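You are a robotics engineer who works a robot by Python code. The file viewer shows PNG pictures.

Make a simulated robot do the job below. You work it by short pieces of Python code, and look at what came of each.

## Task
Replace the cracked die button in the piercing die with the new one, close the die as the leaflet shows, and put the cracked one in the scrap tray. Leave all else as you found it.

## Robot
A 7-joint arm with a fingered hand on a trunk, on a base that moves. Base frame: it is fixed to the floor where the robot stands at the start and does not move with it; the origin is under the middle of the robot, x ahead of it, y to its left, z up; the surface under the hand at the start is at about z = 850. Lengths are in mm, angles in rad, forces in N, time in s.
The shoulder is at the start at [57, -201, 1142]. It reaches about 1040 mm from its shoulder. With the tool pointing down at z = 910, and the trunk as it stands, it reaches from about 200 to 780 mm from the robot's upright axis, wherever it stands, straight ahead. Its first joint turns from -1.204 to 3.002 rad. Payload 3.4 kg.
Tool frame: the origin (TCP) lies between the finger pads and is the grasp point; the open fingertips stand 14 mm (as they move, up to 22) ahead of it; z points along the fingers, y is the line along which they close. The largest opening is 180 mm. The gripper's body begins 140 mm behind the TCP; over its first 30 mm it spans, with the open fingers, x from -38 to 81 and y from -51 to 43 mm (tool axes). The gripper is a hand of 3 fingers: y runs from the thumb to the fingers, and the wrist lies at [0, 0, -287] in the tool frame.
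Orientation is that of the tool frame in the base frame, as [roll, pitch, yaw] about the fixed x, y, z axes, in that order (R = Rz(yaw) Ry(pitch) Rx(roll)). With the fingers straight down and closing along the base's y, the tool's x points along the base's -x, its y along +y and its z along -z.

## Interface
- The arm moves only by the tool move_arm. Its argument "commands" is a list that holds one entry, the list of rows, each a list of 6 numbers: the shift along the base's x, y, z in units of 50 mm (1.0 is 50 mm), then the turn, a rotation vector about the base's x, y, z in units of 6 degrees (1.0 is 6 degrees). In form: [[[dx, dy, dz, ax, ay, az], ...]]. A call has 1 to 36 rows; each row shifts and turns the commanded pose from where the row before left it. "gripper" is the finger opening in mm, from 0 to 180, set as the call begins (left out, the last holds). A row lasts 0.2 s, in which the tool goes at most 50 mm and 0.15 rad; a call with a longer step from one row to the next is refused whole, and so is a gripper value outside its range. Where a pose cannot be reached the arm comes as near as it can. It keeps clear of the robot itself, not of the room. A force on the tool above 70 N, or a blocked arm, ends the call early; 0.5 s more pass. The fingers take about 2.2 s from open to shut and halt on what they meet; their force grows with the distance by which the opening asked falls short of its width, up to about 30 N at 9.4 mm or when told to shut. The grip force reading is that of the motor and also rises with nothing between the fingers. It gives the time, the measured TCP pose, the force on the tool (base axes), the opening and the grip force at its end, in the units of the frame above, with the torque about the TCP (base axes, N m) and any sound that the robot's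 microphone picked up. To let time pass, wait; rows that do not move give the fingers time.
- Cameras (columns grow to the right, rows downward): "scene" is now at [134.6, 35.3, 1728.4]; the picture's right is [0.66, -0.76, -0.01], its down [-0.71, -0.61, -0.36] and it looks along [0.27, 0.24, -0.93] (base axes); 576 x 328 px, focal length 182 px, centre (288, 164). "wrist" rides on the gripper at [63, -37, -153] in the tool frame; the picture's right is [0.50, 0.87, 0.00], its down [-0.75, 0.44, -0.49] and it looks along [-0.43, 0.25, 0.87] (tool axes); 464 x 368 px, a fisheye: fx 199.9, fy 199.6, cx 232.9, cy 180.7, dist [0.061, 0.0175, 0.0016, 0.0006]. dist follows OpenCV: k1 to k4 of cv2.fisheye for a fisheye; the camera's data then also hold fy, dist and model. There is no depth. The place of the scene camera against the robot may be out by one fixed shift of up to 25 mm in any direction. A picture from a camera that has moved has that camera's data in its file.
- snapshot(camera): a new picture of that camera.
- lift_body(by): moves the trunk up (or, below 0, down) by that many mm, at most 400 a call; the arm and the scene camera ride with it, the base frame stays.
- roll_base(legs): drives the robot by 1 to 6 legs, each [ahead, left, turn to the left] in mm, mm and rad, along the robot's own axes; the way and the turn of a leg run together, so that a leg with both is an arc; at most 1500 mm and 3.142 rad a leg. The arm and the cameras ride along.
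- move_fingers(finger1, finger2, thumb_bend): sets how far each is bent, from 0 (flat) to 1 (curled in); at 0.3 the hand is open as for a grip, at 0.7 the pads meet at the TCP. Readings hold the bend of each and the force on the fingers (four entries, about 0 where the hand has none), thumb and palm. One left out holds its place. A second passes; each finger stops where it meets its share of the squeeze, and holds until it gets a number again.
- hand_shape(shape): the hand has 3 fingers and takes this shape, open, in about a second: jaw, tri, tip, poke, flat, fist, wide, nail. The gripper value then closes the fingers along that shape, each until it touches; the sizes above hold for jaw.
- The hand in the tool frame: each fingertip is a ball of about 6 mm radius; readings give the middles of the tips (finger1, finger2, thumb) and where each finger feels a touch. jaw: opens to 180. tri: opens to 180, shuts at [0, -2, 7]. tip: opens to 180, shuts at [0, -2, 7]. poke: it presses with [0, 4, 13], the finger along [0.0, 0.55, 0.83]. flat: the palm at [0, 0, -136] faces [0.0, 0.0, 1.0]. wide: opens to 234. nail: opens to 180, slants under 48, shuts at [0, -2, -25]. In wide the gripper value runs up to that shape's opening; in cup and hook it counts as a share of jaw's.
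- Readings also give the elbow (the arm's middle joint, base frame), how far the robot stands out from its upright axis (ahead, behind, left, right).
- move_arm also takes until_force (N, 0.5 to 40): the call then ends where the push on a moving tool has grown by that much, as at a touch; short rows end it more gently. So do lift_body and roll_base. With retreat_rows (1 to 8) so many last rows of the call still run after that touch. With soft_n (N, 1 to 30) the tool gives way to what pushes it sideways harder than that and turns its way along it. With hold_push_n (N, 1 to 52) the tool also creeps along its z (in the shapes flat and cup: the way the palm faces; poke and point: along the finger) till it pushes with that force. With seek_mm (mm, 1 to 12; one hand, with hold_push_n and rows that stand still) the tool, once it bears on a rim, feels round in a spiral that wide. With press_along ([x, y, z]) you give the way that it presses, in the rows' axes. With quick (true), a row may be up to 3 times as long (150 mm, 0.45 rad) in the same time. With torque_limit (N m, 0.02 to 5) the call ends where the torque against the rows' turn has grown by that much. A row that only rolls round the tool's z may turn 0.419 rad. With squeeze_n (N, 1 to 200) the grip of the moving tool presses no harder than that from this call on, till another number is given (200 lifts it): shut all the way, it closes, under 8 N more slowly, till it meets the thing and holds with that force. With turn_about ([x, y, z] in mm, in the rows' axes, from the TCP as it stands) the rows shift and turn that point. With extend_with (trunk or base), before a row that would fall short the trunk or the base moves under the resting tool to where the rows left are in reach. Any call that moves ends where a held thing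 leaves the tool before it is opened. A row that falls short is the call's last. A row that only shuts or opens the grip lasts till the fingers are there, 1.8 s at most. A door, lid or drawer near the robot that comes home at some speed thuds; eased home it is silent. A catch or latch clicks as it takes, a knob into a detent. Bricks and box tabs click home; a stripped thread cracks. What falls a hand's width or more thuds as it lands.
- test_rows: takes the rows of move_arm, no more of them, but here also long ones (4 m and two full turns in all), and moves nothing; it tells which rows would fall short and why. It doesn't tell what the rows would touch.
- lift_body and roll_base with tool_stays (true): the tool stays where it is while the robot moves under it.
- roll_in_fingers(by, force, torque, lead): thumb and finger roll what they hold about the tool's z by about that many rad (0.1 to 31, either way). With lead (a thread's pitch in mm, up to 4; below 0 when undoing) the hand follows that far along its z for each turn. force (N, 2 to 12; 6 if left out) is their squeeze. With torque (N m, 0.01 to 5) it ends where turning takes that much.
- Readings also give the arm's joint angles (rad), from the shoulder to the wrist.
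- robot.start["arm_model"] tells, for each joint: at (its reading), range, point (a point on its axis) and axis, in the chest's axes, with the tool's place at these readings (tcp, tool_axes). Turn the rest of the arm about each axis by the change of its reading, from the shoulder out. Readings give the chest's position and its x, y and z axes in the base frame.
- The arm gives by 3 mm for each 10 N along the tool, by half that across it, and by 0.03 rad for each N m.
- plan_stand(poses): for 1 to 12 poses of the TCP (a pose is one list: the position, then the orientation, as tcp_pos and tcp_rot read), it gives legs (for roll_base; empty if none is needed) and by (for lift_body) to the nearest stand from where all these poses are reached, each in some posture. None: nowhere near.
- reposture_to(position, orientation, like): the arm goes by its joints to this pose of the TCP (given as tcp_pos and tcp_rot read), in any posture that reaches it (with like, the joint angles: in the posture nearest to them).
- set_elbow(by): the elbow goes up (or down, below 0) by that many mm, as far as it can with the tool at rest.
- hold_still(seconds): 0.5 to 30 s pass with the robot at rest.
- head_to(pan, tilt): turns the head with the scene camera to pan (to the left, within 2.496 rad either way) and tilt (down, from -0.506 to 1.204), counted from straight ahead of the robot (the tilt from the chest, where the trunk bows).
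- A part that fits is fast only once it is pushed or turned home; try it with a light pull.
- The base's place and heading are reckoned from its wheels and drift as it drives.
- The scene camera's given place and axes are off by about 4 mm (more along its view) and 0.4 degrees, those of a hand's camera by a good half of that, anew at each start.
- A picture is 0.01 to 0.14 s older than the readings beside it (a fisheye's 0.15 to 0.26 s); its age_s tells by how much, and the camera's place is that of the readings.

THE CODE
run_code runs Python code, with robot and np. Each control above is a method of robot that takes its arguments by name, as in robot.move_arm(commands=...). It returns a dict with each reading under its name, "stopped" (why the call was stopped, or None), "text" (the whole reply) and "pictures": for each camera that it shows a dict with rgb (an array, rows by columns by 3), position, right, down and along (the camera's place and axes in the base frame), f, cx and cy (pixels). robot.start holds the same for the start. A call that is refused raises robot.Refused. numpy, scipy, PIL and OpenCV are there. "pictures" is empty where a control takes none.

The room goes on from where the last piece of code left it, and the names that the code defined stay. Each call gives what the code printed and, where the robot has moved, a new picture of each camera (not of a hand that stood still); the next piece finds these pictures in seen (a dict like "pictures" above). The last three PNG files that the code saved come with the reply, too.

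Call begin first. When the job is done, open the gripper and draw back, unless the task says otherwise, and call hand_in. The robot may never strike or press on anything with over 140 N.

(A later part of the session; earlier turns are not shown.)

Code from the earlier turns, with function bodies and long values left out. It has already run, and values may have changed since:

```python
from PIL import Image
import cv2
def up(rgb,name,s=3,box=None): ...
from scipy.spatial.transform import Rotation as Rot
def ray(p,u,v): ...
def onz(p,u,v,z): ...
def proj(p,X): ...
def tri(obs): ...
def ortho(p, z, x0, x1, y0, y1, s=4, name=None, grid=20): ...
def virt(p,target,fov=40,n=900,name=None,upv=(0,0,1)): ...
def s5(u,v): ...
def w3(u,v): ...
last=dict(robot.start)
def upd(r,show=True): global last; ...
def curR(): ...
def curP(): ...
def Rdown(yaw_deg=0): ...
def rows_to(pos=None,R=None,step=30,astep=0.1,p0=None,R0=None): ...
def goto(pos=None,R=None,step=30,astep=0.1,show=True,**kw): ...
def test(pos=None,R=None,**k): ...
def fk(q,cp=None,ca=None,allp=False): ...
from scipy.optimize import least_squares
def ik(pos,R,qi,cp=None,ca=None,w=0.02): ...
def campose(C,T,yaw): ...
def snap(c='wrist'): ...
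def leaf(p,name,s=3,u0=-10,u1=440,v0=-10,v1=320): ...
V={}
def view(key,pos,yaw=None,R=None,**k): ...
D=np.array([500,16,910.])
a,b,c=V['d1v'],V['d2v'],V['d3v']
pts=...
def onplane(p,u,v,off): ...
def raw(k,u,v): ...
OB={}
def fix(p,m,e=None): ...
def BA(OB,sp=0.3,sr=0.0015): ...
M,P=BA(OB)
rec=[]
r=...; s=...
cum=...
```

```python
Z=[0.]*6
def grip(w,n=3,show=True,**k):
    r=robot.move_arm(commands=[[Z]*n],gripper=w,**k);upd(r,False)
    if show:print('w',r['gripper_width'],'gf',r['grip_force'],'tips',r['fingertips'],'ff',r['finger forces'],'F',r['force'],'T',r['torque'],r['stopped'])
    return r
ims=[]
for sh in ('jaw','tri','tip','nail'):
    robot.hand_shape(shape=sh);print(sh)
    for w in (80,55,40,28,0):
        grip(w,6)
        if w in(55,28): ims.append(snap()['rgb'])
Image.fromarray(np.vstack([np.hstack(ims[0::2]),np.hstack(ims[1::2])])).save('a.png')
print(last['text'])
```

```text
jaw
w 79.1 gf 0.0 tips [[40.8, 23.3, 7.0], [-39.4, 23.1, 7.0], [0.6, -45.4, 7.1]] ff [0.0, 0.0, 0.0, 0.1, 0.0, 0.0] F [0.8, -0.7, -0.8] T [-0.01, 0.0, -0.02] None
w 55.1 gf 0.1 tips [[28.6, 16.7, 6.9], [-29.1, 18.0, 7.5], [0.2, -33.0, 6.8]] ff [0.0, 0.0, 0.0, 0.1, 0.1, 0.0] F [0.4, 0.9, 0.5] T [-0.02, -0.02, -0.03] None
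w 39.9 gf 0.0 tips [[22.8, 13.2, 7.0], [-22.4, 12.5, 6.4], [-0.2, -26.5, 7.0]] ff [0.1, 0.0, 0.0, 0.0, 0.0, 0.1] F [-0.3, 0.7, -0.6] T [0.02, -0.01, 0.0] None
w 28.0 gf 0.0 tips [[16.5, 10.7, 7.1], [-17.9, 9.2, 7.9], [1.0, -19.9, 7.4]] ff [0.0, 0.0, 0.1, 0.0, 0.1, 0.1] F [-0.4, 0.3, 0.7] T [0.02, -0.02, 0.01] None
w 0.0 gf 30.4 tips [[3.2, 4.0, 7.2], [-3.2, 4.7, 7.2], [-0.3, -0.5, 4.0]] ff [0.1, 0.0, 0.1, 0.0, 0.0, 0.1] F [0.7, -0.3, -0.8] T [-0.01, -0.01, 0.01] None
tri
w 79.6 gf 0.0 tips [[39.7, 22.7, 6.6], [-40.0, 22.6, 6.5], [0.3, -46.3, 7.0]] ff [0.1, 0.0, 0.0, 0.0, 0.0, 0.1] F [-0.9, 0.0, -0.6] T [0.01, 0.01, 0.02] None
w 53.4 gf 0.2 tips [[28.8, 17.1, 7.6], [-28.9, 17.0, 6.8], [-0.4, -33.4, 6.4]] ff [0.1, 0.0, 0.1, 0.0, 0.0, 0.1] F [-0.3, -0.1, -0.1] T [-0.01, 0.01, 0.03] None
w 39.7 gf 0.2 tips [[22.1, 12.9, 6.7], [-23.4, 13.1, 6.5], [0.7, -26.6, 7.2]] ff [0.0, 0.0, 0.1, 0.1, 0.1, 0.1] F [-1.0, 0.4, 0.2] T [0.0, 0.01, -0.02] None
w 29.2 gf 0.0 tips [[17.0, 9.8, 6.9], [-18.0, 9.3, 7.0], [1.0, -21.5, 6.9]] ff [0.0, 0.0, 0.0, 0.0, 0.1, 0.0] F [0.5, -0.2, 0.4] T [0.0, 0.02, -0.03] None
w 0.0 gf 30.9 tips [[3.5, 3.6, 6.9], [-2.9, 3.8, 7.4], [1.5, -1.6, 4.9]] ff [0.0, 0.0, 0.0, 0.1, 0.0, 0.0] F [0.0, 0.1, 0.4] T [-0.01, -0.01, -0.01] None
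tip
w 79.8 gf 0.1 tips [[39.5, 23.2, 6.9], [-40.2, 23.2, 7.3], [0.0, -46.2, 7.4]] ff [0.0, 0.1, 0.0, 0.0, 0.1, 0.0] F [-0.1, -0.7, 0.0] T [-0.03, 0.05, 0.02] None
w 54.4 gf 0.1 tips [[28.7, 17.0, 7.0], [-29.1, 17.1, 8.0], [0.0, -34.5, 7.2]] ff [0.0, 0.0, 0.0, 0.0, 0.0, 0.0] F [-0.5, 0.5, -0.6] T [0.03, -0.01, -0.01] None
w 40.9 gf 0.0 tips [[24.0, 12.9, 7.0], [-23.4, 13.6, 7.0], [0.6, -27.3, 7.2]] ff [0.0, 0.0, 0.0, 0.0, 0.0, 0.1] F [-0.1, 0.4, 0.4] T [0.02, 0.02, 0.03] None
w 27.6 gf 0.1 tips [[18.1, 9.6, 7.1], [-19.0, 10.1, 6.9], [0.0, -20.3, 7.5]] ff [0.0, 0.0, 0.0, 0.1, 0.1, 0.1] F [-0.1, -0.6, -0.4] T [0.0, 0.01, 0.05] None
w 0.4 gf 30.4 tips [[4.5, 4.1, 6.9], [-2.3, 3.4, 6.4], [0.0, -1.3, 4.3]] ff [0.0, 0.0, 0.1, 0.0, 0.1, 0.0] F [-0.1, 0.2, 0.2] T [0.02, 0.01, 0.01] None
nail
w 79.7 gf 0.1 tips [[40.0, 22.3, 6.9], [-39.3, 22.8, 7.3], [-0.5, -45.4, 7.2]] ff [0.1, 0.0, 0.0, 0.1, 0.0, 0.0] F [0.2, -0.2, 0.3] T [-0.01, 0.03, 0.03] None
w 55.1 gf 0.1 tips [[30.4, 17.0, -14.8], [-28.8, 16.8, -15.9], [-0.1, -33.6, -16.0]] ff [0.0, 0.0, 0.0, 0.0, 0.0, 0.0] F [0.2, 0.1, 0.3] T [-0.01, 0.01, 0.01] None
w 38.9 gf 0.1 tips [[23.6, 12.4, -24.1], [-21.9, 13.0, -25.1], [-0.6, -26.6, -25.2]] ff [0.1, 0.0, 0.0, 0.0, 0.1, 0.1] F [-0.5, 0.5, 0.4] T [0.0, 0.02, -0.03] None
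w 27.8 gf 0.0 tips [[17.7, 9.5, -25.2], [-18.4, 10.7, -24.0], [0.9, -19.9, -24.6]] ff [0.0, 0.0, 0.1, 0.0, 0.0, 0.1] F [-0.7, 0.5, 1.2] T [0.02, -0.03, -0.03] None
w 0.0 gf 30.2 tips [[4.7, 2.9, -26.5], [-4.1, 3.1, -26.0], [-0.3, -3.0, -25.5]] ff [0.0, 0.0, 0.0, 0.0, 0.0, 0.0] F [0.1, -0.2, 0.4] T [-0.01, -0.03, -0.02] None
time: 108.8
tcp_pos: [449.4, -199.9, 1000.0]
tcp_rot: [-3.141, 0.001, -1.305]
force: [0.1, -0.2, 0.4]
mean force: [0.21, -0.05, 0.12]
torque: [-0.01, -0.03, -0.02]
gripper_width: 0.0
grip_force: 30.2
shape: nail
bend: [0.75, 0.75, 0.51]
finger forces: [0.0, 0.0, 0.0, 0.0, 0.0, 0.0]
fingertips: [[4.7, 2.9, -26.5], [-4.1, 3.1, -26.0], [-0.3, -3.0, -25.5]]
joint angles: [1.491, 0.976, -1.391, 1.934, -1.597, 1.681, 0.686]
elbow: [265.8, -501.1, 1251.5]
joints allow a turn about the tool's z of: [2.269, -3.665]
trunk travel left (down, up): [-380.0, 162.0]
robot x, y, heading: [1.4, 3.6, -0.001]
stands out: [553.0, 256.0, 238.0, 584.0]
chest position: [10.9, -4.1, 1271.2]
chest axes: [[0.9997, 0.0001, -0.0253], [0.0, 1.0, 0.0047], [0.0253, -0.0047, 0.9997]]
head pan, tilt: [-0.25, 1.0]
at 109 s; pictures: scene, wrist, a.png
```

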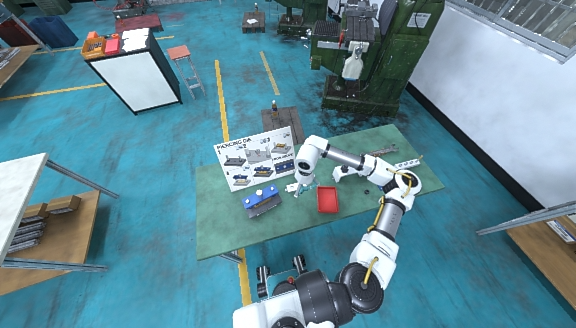

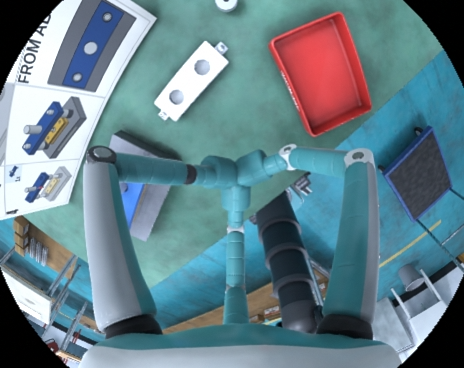

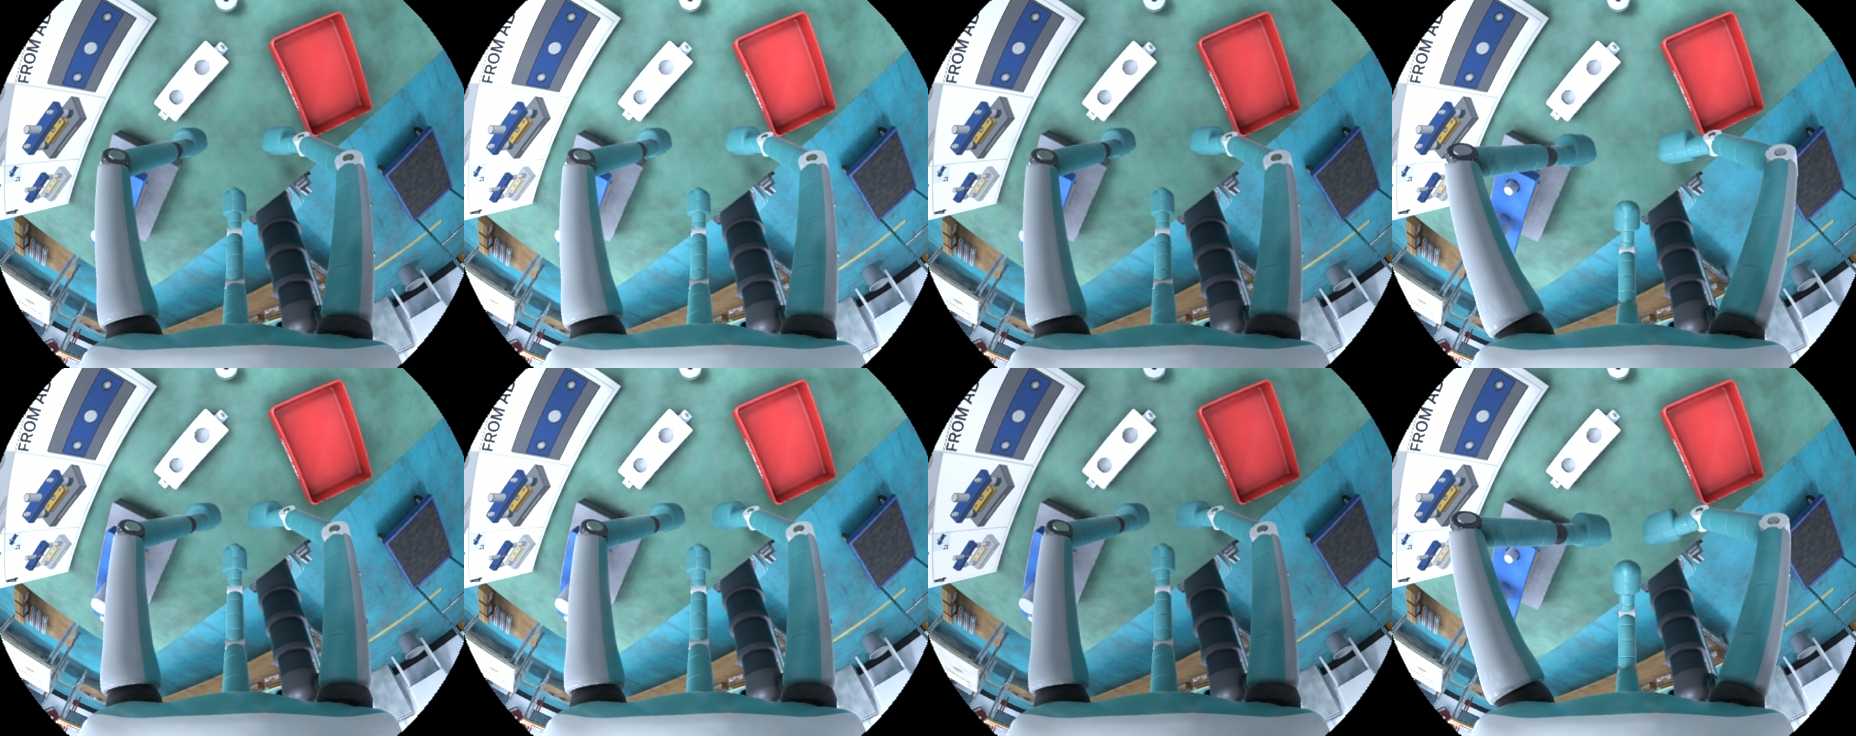

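```python
CMD={'p':np.array([449.0,-199.2,1000.0]),'R':Rot.from_euler('xyz',[-3.1408,0.001,-1.305])}
def resync():
    CMD['p']=curP();CMD['R']=curR()
def go(pos=None,R=None,step=30,astep=0.1,show=True,tail=0,**kw):
    rows=rows_to(pos,R,step,astep,CMD['p'],CMD['R'])+[Z]*tail
    while rows:
        r=robot.move_arm(commands=[rows[:36]],**kw); rows=rows[36:]
        upd(r,show and (not rows or r['stopped']))
        if r['stopped']: resync(); return r
    if pos is not None: CMD['p']=np.array(pos,float)
    if R is not None: CMD['R']=R
    return r
def rel(d,**k): return go(CMD['p']+np.array(d,float),**k)
def meanF(t=0.6):
    r=upd(robot.hold_still(seconds=t),False);return np.array(r.get('mean force',r['force']))
robot.hand_shape(shape='jaw');grip(30,6)
go([380,-170,885],Rdown(75.2),tail=2)
r=rel([0,0,-30],step=1,until_force=3)
print(r['text'])
print(meanF(),last['tcp_pos'])
```

```text
w 29.4 gf 0.1 tips [[18.8, 10.8, 7.9], [-18.1, 10.0, 7.2], [0.1, -20.9, 7.2]] ff [0.1, 0.0, 0.0, 0.1, 0.1, 0.1] F [-0.3, -0.1, -0.1] T [0.01, 0.01, -0.01] None
t 114.9 pos [382.1, -170.2, 885.1] rot [3.139, -0.007, -1.829] F [-0.1, 0.7, 0.3] T [0.02, 0.03, 0.0] w 29.4 gf 0.1 stop None
t 120.1 pos [378.8, -168.2, 864.2] rot [3.139, -0.007, -1.829] F [-0.3, 0.3, 0.1] T [-0.01, 0.01, -0.01] w 30.5 gf 0.1 stop stopped in row 23: the force on the tool changed by as much as was asked; the commanded pose now lies on the row's line, as far along as the tool got
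time: 120.1
tcp_pos: [378.8, -168.2, 864.2]
tcp_rot: [3.139, -0.007, -1.829]
force: [-0.3, 0.3, 0.1]
torque: [-0.01, 0.01, -0.01]
gripper_width: 30.5
grip_force: 0.1
shape: jaw
bend: [0.63, 0.63, 0.63]
finger forces: [0.0, 0.1, 0.0, 0.0, 0.2, 0.0]
fingertips: [[18.8, 10.8, 7.9], [-19.9, 10.7, 6.4], [-0.4, -22.1, 7.1]]
joint angles: [1.258, 0.958, -1.506, 2.087, -1.843, 1.494, 1.393]
elbow: [261.8, -495.7, 1195.6]
joints allow a turn about the tool's z of: [1.571, -4.363]
trunk travel left (down, up): [-379.0, 163.0]
robot x, y, heading: [1.4, 3.6, -0.001]
stands out: [489.0, 256.0, 238.0, 573.0]
chest position: [9.9, -4.3, 1272.6]
chest axes: [[0.9997, 0.0001, -0.0247], [0.0, 1.0, 0.0045], [0.0247, -0.0045, 0.9997]]
head pan, tilt: [-0.25, 1.0]
stopped in row 23: the force on the tool changed by as much as was asked; the commanded pose now lies on the row's line, as far along as the tool got
[-0.12 -0.04  0.17] [378.9, -168.1, 864.2]
at 121 s; pictures: scene, wrist
```

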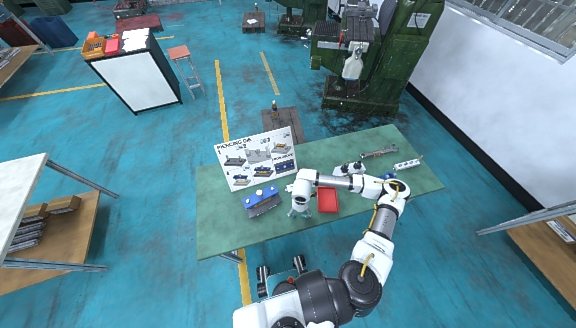

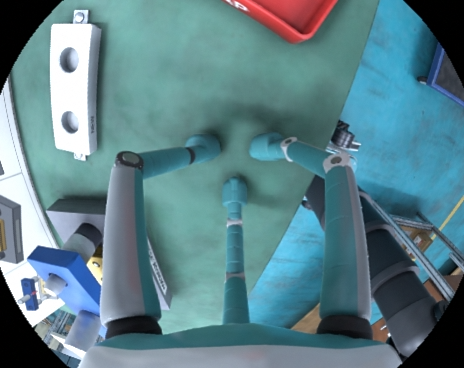

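```python
w=snap();virt(w,[519,-203,857],35,800,'a.png')
CMD['p'][:2]=[380,-170];CMD['R']=Rdown(75.2)
rel([0,0,160])
def vw(key,pos=None,R=None,**k):
    go(pos,R,**k);upd(robot.hold_still(seconds=0.5),False)
    p=snap();p['tcp']=curP();p['R']=curR();p['cmd']=CMD['p'].copy();p['cmdR']=CMD['R'];p['q']=last['joint angles'];V[key]=p;return p
p=vw('s1',[498.8,13.3,1010],Rdown(75.2),gripper=70)
V['s1v']=virt(p,D,65,1100,'b.png',upv=(1,0,0))
print(p['tcp'],p['position'])
```

```text
t 122.4 pos [378.9, -172.1, 1025.6] rot [3.139, -0.007, -1.829] F [0.6, -0.6, 0.7] T [-0.04, 0.02, 0.0] w 30.9 gf 0.2 stop None
t 124.6 pos [499.5, 12.6, 1009.5] rot [3.139, -0.008, -1.827] F [0.9, 0.2, -0.5] T [0.0, -0.01, -0.02] w 69.4 gf 0.1 stop None
[ 500.    12.7 1009.1] [ 520.   -57.6 1161.6]
at 125 s; pictures: scene, wrist, a.png, b.png
```

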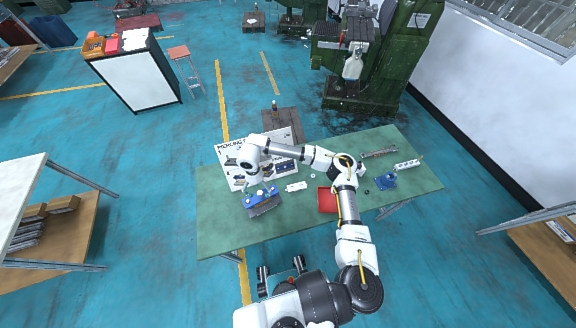

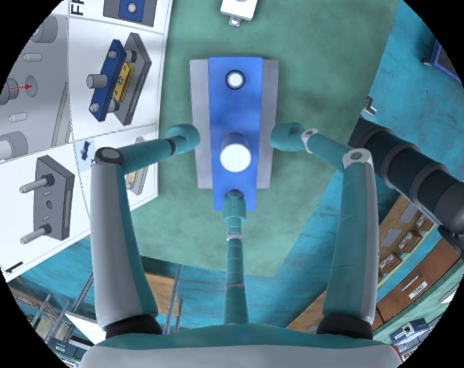

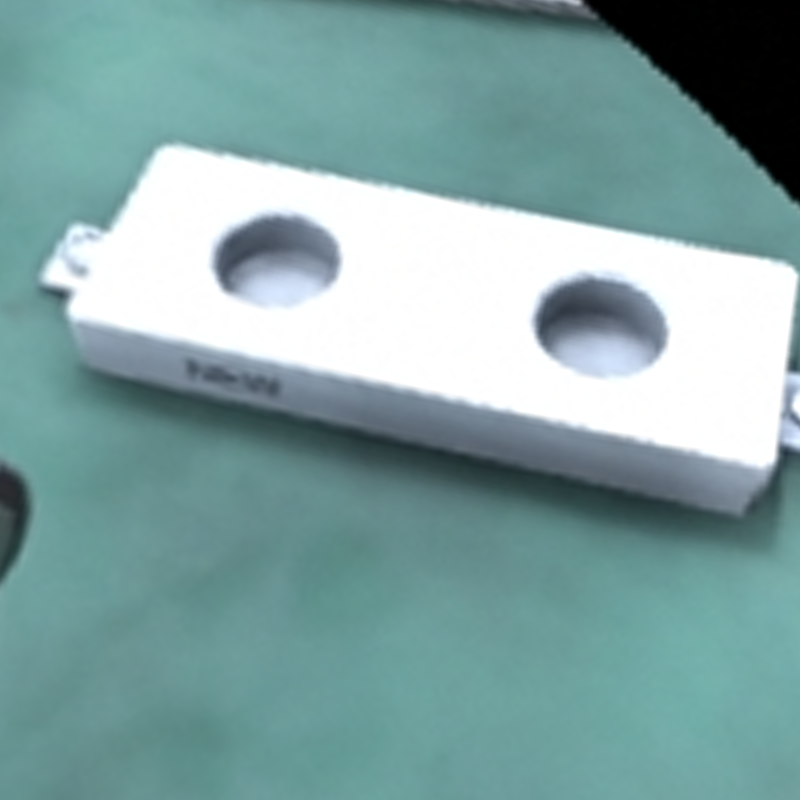

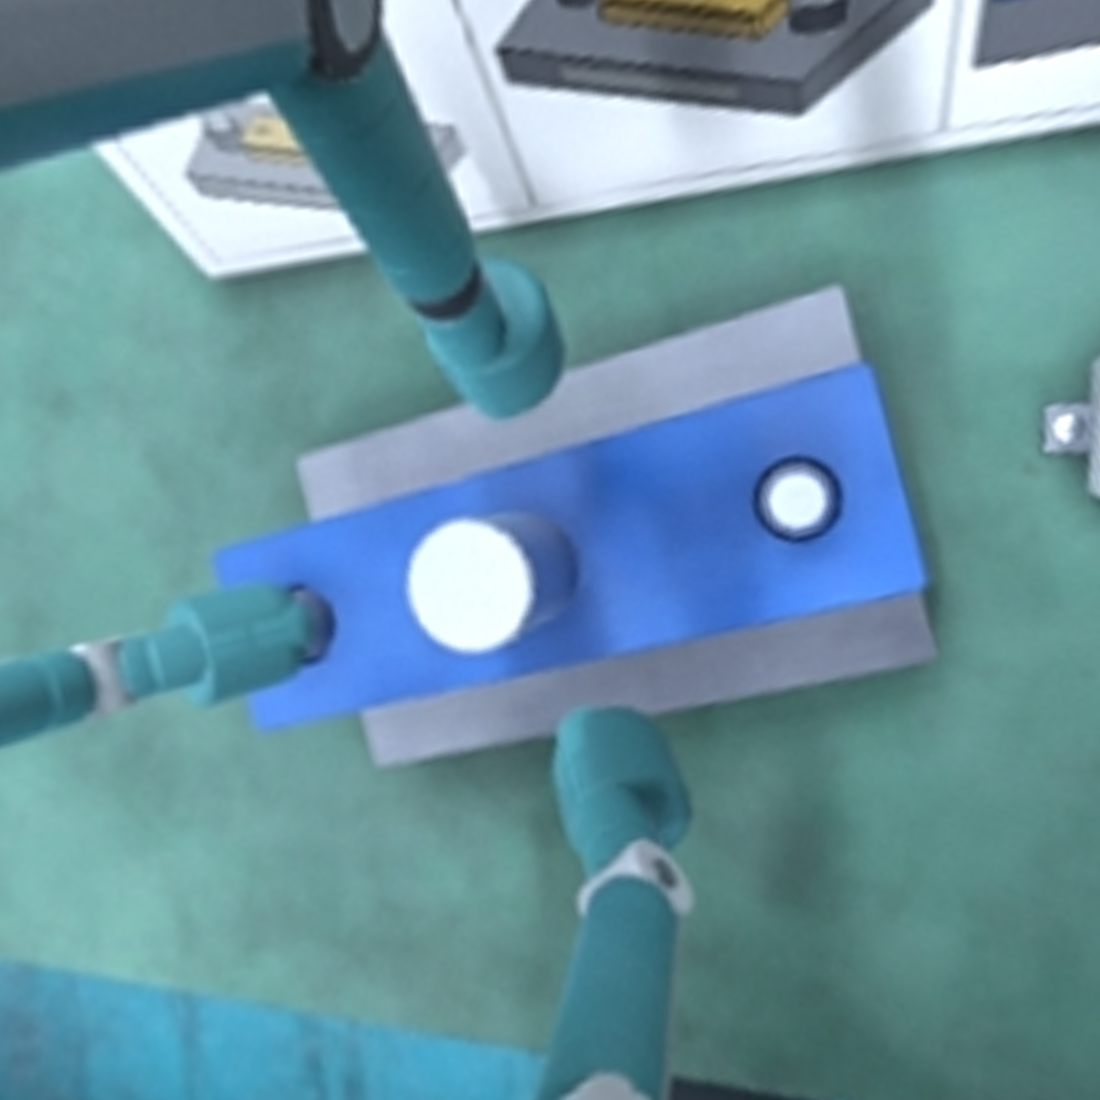

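```python
def level(yaw,n=2):
    for i in range(n):
        CMD['R']=curR();go(None,Rdown(yaw),tail=2,show=False)
    print('rot',last['tcp_rot'],np.degrees((curR()*Rdown(yaw).inv()).as_rotvec()))
level(75.2)
grip(8,6)
xy=CMD['p'][:2].copy()
r=rel([0,0,-22],step=1,until_force=2.5)
print(meanF(),last['tcp_pos'],last['fingertips'])
CMD['p'][:2]=xy;CMD['R']=Rdown(75.2)
rel([0,0,14],tail=1)
grip(60,6)
```

```text
rot [-3.14, 0.003, -1.828] [ 0.14 -0.13  0.06]
w 7.5 gf 0.0 tips [[8.0, 4.7, 8.3], [-9.0, 5.0, 7.7], [0.0, -9.3, 7.0]] ff [0.1, 0.1, 0.1, 0.0, 0.1, 0.0] F [-0.3, 0.4, 0.0] T [0.01, 0.01, -0.01] None
t 131.7 pos [500.0, 14.0, 1002.9] rot [-3.14, 0.003, -1.828] F [-0.2, 0.3, 0.1] T [-0.04, 0.02, 0.02] w 8.4 gf 0.2 stop stopped in row 11: the force on the tool changed by as much as was asked; the commanded pose now lies on the row's line, as far along as the tool got
[-0.01 -0.04  0.41] [500.0, 13.9, 1002.9] [[9.3, 5.9, 7.1], [-9.0, 5.0, 7.7], [0.0, -9.3, 7.0]]
t 132.9 pos [500.9, 13.9, 1015.7] rot [-3.138, 0.004, -1.828] F [-0.8, -0.4, 1.0] T [0.01, 0.01, -0.03] w 8.5 gf 0.1 stop None
w 59.4 gf 0.0 tips [[31.2, 17.7, 7.2], [-30.6, 18.4, 6.8], [-0.4, -36.1, 6.9]] ff [0.0, 0.0, 0.1, 0.0, 0.0, 0.0] F [-0.2, -0.1, 0.4] T [-0.01, 0.01, 0.03] None
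at 135 s; pictures: scene, wrist
```

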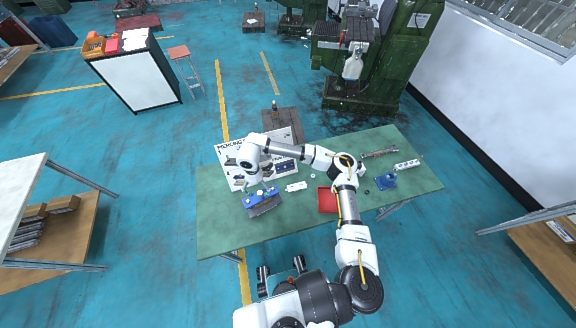

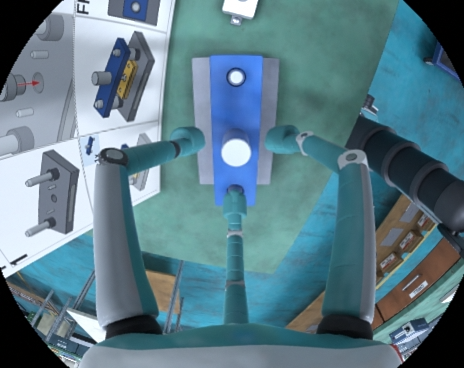

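```python
OB['shank'].append(raw('s1',470,585));OB['pR'].append(raw('s1',798,498));OB['tBR'].append(raw('s1',869,363));OB['tFR'].append(raw('s1',929,584))
OB['bBR'].append(raw('s1',841,285));OB['bFR'].append(raw('s1',936,656));OB['bBL'].append(raw('s1',297,458));OB['bFL'].append(raw('s1',379,768));OB['tBL'].append(raw('s1',211,554));OB['tFL'].append(raw('s1',259,731))
def BA(OB,zp,sp=0.7,sr=0.0015):
    ks=sorted({o[0] for v in OB.values() for o in v});ns=list(OB)
    X0=[tri([(V[k],u,v) for k,u,v in OB[n]])[0] for n in ns]
    def f(x):
        m=x[:6];E=x[6:6+6*len(ks)].reshape(-1,6);X=x[6+6*len(ks):].reshape(-1,3)
        C={k:fix(V[k],m,E[i]) for i,k in enumerate(ks)}
        r=[(proj(C[k],X[j])-[u,v])/0.35 for j,n in enumerate(ns) for k,u,v in OB[n]]
        return np.r_[np.ravel(r),m[:3]/2.5,m[3:]/0.004,(E[:,:3]/sp).ravel(),(E[:,3:]/sr).ravel(),[(X[ns.index(n),2]-z)/0.7 for n,z in zp.items()]]
    s=least_squares(f,np.r_[np.zeros(6+6*len(ks)),np.ravel(X0)],x_scale='jac')
    x=s.x;cov=np.linalg.inv(s.jac.T@s.jac)
    print('rms',np.sqrt(np.mean(s.fun**2)),'m',x[:3],np.degrees(x[3:6]),'sd',np.sqrt(np.diag(cov))[:3],np.degrees(np.sqrt(np.diag(cov))[3:6]))
    return x[:6],dict(zip(ns,x[6+6*len(ks):].reshape(-1,3)))
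M,P=BA(OB,{'shank':988})
for k in P:print(k,P[k])
ks=[k for k in V if 'tcp' in V[k]]
camT={n:np.mean([V[k]['R'].inv().apply(np.array(V[k][n])) for k in ks],0) for n in('right','down','along')}
camT['position']=np.mean([V[k]['R'].inv().apply(V[k]['position']-V[k]['tcp']) for k in ks],0);print(camT)
def toolcam(p):
    q=dict(p);q.update(camT);q['R']=Rot.identity();return fix(q,M)
def posecam(p,pos,R):
    q=toolcam(p)
    for n in('right','down','along'):q[n]=R.apply(q[n])
    q['position']=np.array(pos)+R.apply(q['position']);return q
```

```text
rms 0.6258940873349614 m [-1.87 -1.28 -3.9 ] [-0.13  0.09 -0.09] sd [0.7  0.59 1.44] [0.11 0.12 0.14]
shank [499.1   13.6  987.69]
pL [480.47  82.74 961.74]
pR [517.9  -55.73 961.7 ]
tBL [500.42 111.58 947.63]
tBR [549.38 -70.89 949.66]
tFR [497.92 -85.26 947.65]
tFL [447.97  97.22 947.45]
bFL [415.5   93.14 881.03]
bFR [468.27 -97.23 880.46]
bBL [529.81 123.82 881.99]
bBR [581.4  -66.5  883.26]
new [ 580.65 -316.9   875.46]
h1 [ 541.28 -230.42  862.27]
h2 [ 540.16 -174.77  863.02]
wBR [ 564.4  -260.7   862.26]
wFR [ 519.32 -261.31  863.16]
lf [ 639.63 -239.38  855.7 ]
{'right': array([0.5 , 0.87, 0.  ]), 'down': array([-0.75,  0.44, -0.49]), 'along': array([-0.43,  0.25,  0.87]), 'position': array([  63.6 ,  -36.42, -151.99])}
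at 135 s; pictures: none, as the robot has not moved
```

```python
DC=np.array([499.15,13.55,0]);DY=15.15;YAW=DY+60
ex=np.array([np.cos(np.radians(DY)),np.sin(np.radians(DY)),0]);ey=np.array([-ex[1],ex[0],0])
go([498.6,13.3,990],Rdown(YAW),step=8,until_force=6)
p=vw('g0',[498.6,13.3,972],None,step=4,until_force=6)
def tortho(p,zt,half=(100,60),s=6,name=None,circ=(),ang=-30,c0=(0,0)):
    # tool-frame plane zt ahead of TCP; picture: right = toward camera side (die -ey), up = die +ex for YAW=DY+60
    q=toolcam(p);a=np.radians(ang);eu=np.array([np.cos(a),np.sin(a),0]);ev=np.array([np.sin(a),-np.cos(a),0])
    U,W=np.meshgrid(c0[0]+np.arange(-half[0],half[0],1/s),c0[1]+np.arange(half[1],-half[1],-1/s))
    uv=proj(q,U[...,None]*eu+W[...,None]*ev+np.array([0,0,zt])).astype(np.float32)
    im=cv2.remap(np.ascontiguousarray(p['rgb']),uv[...,0],uv[...,1],cv2.INTER_CUBIC)
    for (u,v,r_) in circ:
        cc=(int(round((u-c0[0]+half[0])*s*16)),int(round((half[1]-v+c0[1])*s*16)))
        cv2.circle(im,cc,int(r_*s*16),(255,0,0),1,cv2.LINE_AA,4);cv2.circle(im,cc,24,(255,0,0),-1,cv2.LINE_AA,4)
    if name:Image.fromarray(im).save(name)
    return im
tortho(p,p['cmd'][2]-988,(40,30),12,'a.png',[(0,0,15)])
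tortho(p,p['cmd'][2]-948,(110,50),6,'b.png',[(0,0,15),(72,0,11),(-72,0,11)])
print(Rdown(YAW).apply([np.cos(np.radians(-30)),np.sin(np.radians(-30)),0]),-ey,Rdown(YAW).apply([np.sin(np.radians(-30)),-np.cos(np.radians(-30)),0]),ex)
```

```text
t 136.5 pos [500.0, 13.8, 989.6] rot [-3.14, 0.002, -1.828] F [-0.1, 1.0, -0.3] T [0.03, -0.01, 0.0] w 60.1 gf 0.0 stop None
t 138.0 pos [499.4, 12.5, 971.9] rot [-3.14, 0.002, -1.827] F [-0.7, -0.2, 0.2] T [0.01, 0.03, -0.02] w 60.1 gf 0.1 stop None
[ 0.26 -0.97  0.  ] [ 0.26 -0.97 -0.  ] [0.97 0.26 0.  ] [0.97 0.26 0.  ]
at 138 s; pictures: scene, wrist, a.png, b.png
```

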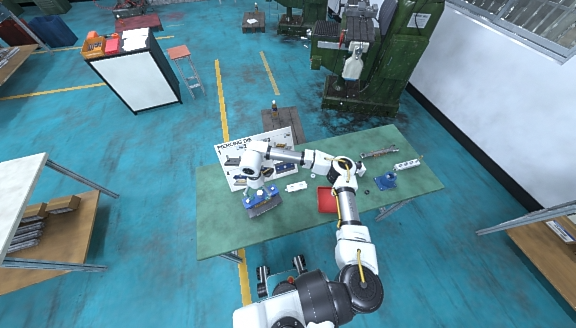

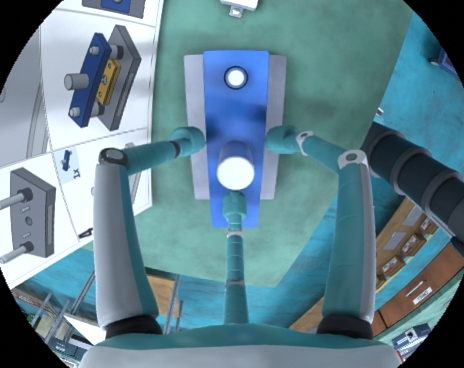

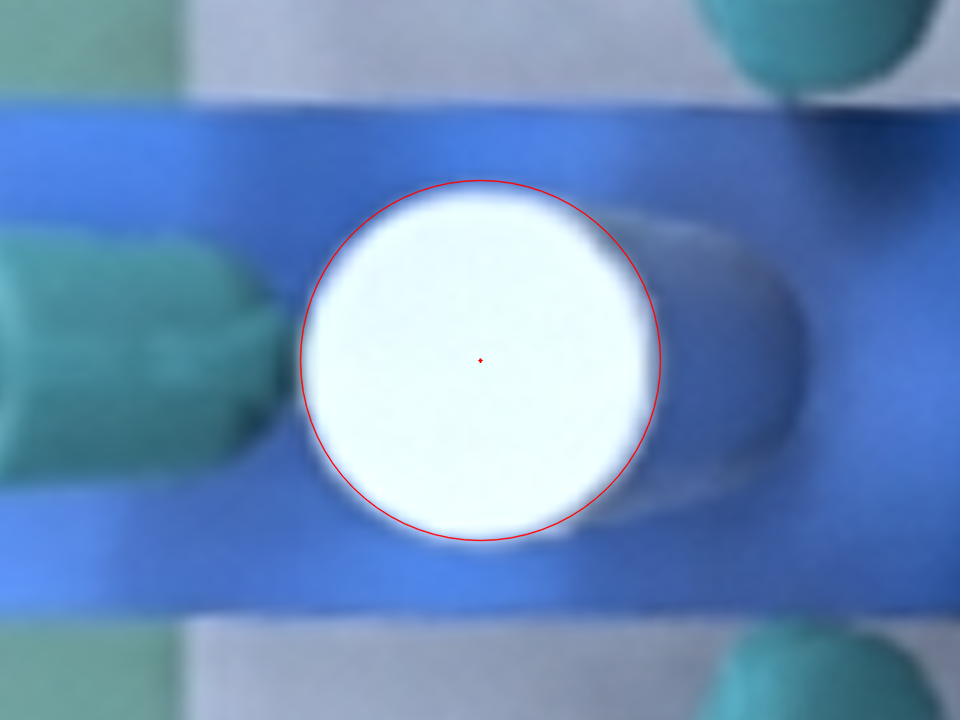

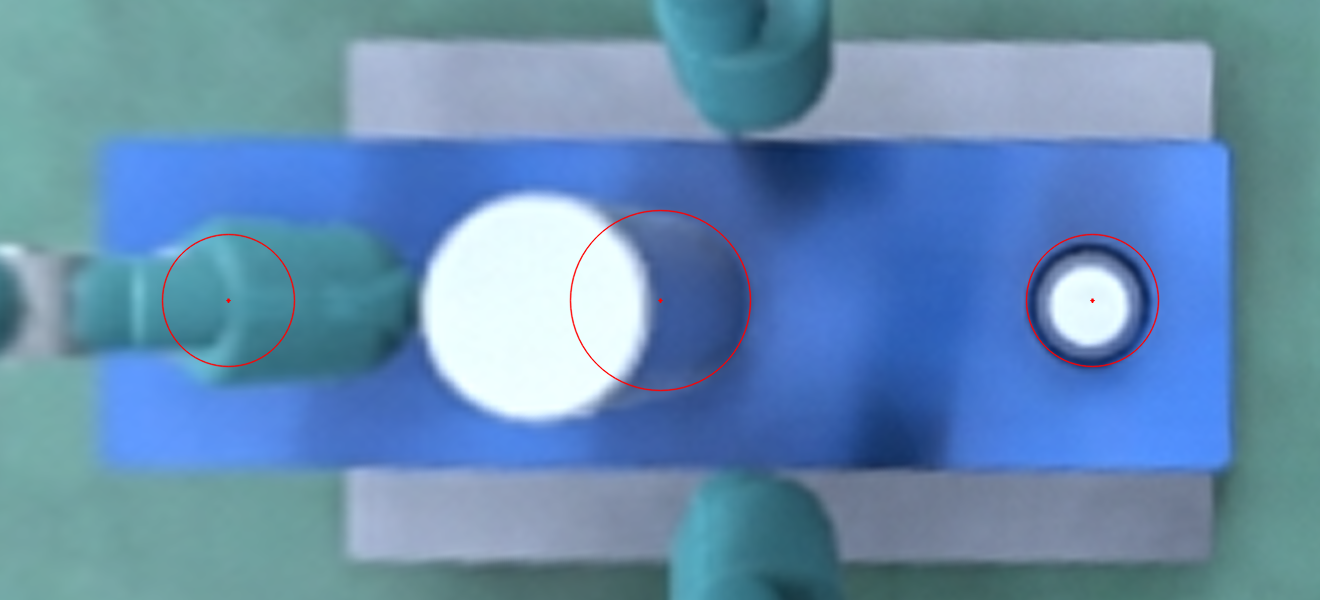

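```python
rel(-0.6*ex+0.3*ey,tail=1)
grip(36,4)
r=grip(0,8)
print(meanF(),last['torque'],last['tcp_pos'])
vw('g1')
G_top=CMD['p'].copy()
for i in range(4):
    rel([0,0,2.5],tail=2,show=False);print(last.get('mean force'),last['torque'],last['tcp_pos'],last['gripper_width'],last['finger forces'],last['stopped'])
p=vw('g2')
tortho(p,24,(110,50),6,'b.png',[(0,0,15),(72,0,11),(-72,0,11)]);
```

```text
t 139.0 pos [499.0, 12.8, 971.9] rot [-3.14, 0.002, -1.828] F [0.3, -0.2, 0.0] T [0.01, 0.01, 0.03] w 60.1 gf 0.1 stop None
w 37.0 gf 0.0 tips [[20.9, 11.2, 6.6], [-21.4, 12.6, 6.8], [-0.2, -25.3, 7.6]] ff [0.1, 0.1, 0.0, 0.0, 0.0, 0.0] F [0.1, 0.3, -0.3] T [-0.03, 0.01, 0.03] None
w 27.4 gf 29.7 tips [[15.4, 9.5, 6.8], [-15.7, 9.5, 7.5], [-0.3, -16.7, 5.5]] ff [27.4, 26.9, 0.1, 0.0, 28.7, 0.1] F [1.5, -1.6, 0.4] T [-0.02, 0.05, -0.04] None
[ 1.46 -1.4  -0.24] [0.0, 0.07, -0.06] [499.9, 13.7, 971.7]
t 143.9 pos [499.9, 13.7, 971.7] rot [-3.141, 0.003, -1.829] F [0.9, -2.0, -0.7] T [0.03, 0.05, -0.04] w 27.4 gf 29.7 stop None
[1.73, -1.44, -4.73] [0.04, 0.05, -0.01] [499.9, 13.7, 972.2] 27.3 [28.3, 27.7, 0.1, 0.0, 26.5, 0.0] None
[0.11, -0.29, -7.32] [-0.01, 0.0, -0.01] [499.2, 13.8, 976.0] 27.4 [28.8, 28.6, 0.0, 0.0, 24.9, 0.0] None
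[-0.39, 0.1, -8.6] [0.02, 0.03, -0.04] [499.0, 13.4, 977.4] 27.4 [28.5, 28.6, 0.0, 0.0, 25.1, 0.0] None
[0.77, -0.51, -9.19] [-0.03, 0.0, -0.04] [498.8, 13.5, 981.8] 27.4 [28.2, 28.8, 0.0, 0.1, 25.6, 0.0] None
t 148.7 pos [498.8, 13.4, 981.8] rot [-3.138, 0.004, -1.83] F [2.7, -0.1, -9.0] T [0.01, -0.01, -0.04] w 27.4 gf 29.7 stop None
at 149 s; pictures: scene, wrist, b.png
```

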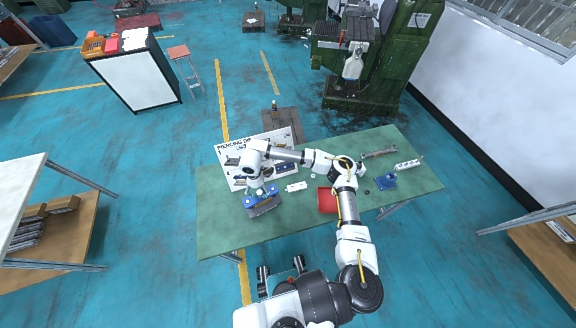

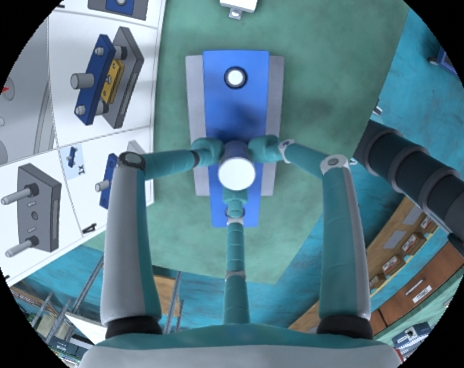

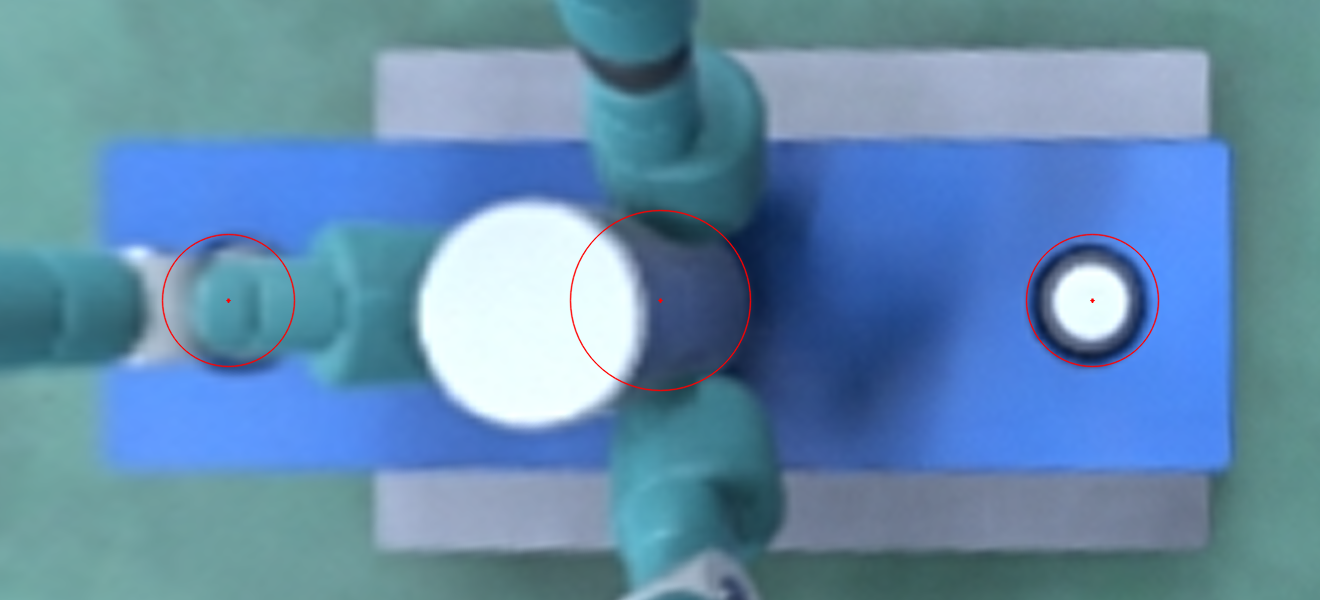

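```python
for i in range(7):
    r=rel([0,0,10],step=2.5,tail=2,show=False,until_force=12);print(last.get('mean force'),last['torque'],last['tcp_pos'],last['tcp_rot'],last['gripper_width'],last['stopped'])
    if r['stopped']:break
    if i in(3,4,5): vw('up%d'%i,show=False)
p=vw('g3')
tortho(p,24,(110,50),6,'b.png',[(0,0,15),(72,0,11),(-72,0,11)]);
```

```text
[1.61, -1.06, -9.48] [0.01, 0.0, -0.09] [499.5, 14.1, 991.9] [-3.14, 0.004, -1.83] 27.5 None
[1.15, -0.62, -10.49] [-0.07, 0.0, -0.1] [499.4, 13.8, 1002.4] [-3.138, 0.002, -1.83] 27.4 None
[0.47, -0.32, -9.17] [-0.06, -0.05, -0.07] [498.4, 13.5, 1013.7] [-3.138, 0.004, -1.83] 27.0 None
[-0.12, 0.14, -8.47] [0.0, 0.0, -0.06] [500.2, 14.1, 1021.5] [-3.14, 0.004, -1.83] 27.0 None
[-0.07, 0.27, -7.88] [0.0, 0.03, 0.03] [497.3, 13.3, 1032.4] [-3.14, -0.004, -1.829] 27.1 None
[-0.79, 0.1, -5.26] [-0.04, 0.01, 0.02] [498.3, 12.9, 1045.9] [-3.14, -0.005, -1.829] 0.0 stopped in row 6: the held thing left the tool; the commanded pose is now the measured one
t 160.9 pos [498.4, 12.9, 1045.8] rot [-3.14, -0.005, -1.829] F [-0.6, -0.2, -0.4] T [0.0, -0.01, -0.01] w 0.0 gf 30.4 stop None
at 162 s; pictures: scene, wrist, b.png
```

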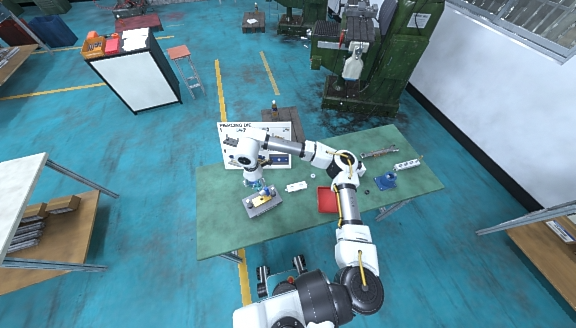

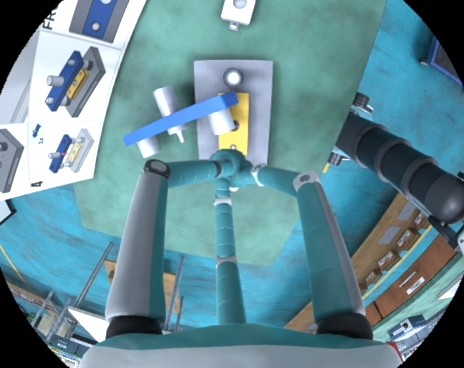

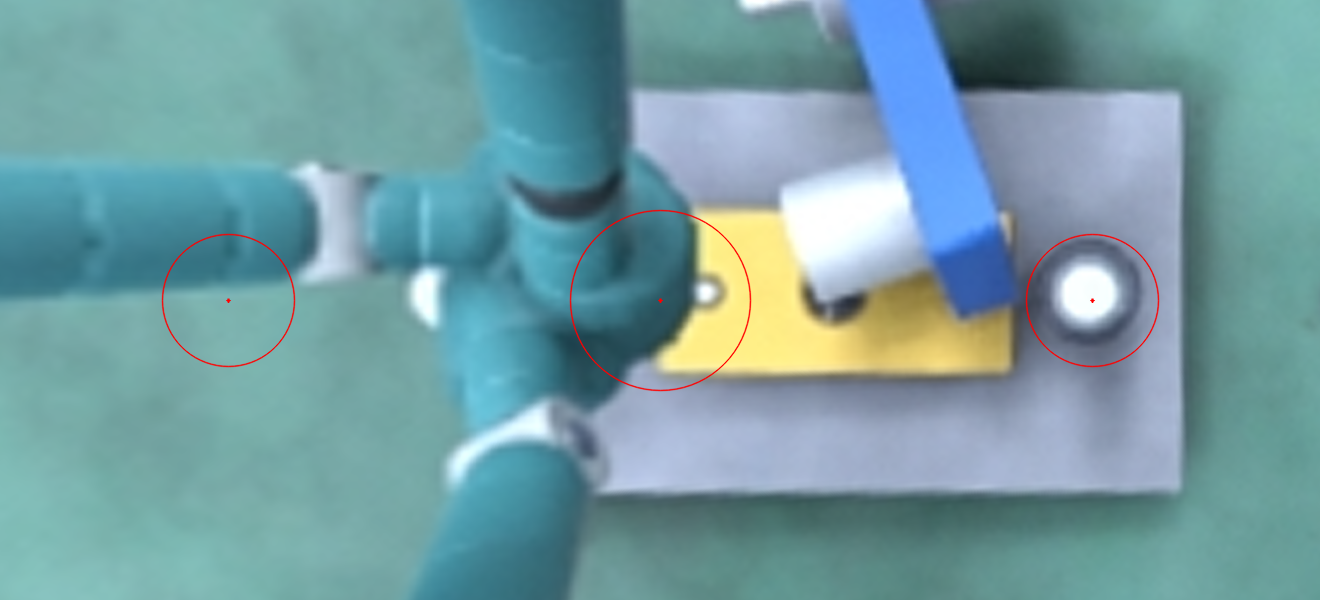

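```python
print(r['text'])
ims=[tortho(V[k],24,(110,50),4,None,[(0,0,15),(72,0,11),(-72,0,11)]) for k in ('g1','up3','up4')]
Image.fromarray(np.vstack(ims)).save('a.png')
grip(150,8)
p=vw('m1',[499,13,1080])
up(p['rgb'],'b.png',3)
s=snap('scene');up(s['rgb'],'c.png',6,(190,100,360,240))
```

```text
time: 160.1
tcp_pos: [498.3, 12.9, 1045.9]
tcp_rot: [-3.14, -0.005, -1.829]
force: [-0.4, -0.2, 0.8]
mean force: [-0.79, 0.1, -5.26]
torque: [-0.04, 0.01, 0.02]
gripper_width: 0.0
grip_force: 30.1
shape: jaw
bend: [0.76, 0.74, 0.73]
finger forces: [0.0, 0.0, 0.0, 0.0, 0.0, 0.0]
fingertips: [[-15.7, 2.0, 1.3], [0.4, -13.7, 4.7], [0.4, 5.4, 3.3]]
joint angles: [1.562, 0.391, -1.367, 1.583, -1.604, 1.768, 1.445]
elbow: [393.2, -318.2, 1266.5]
joints allow a turn about the tool's z of: [1.571, -4.363]
trunk travel left (down, up): [-380.0, 163.0]
robot x, y, heading: [1.4, 3.6, -0.001]
stands out: [608.0, 256.0, 238.0, 397.0]
chest position: [10.5, -3.6, 1274.0]
chest axes: [[0.9997, 0.0001, -0.0253], [0.0, 1.0, 0.0027], [0.0253, -0.0027, 0.9997]]
head pan, tilt: [-0.25, 1.0]
stopped in row 6: the held thing left the tool; the commanded pose is now the measured one
w 150.5 gf 0.0 tips [[70.8, 42.0, 7.2], [-70.4, 40.1, 8.4], [-0.2, -81.3, 7.7]] ff [0.1, 0.0, 0.0, 0.0, 0.0, 0.0] F [-0.9, -0.9, -0.3] T [-0.02, 0.01, 0.01] None
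t 167.1 pos [498.5, 12.6, 1082.0] rot [-3.14, -0.005, -1.829] F [-0.2, -0.1, 0.6] T [0.03, -0.01, 0.01] w 150.5 gf 0.0 stop None
at 168 s; pictures: scene, wrist, a.png, b.png, c.png
```

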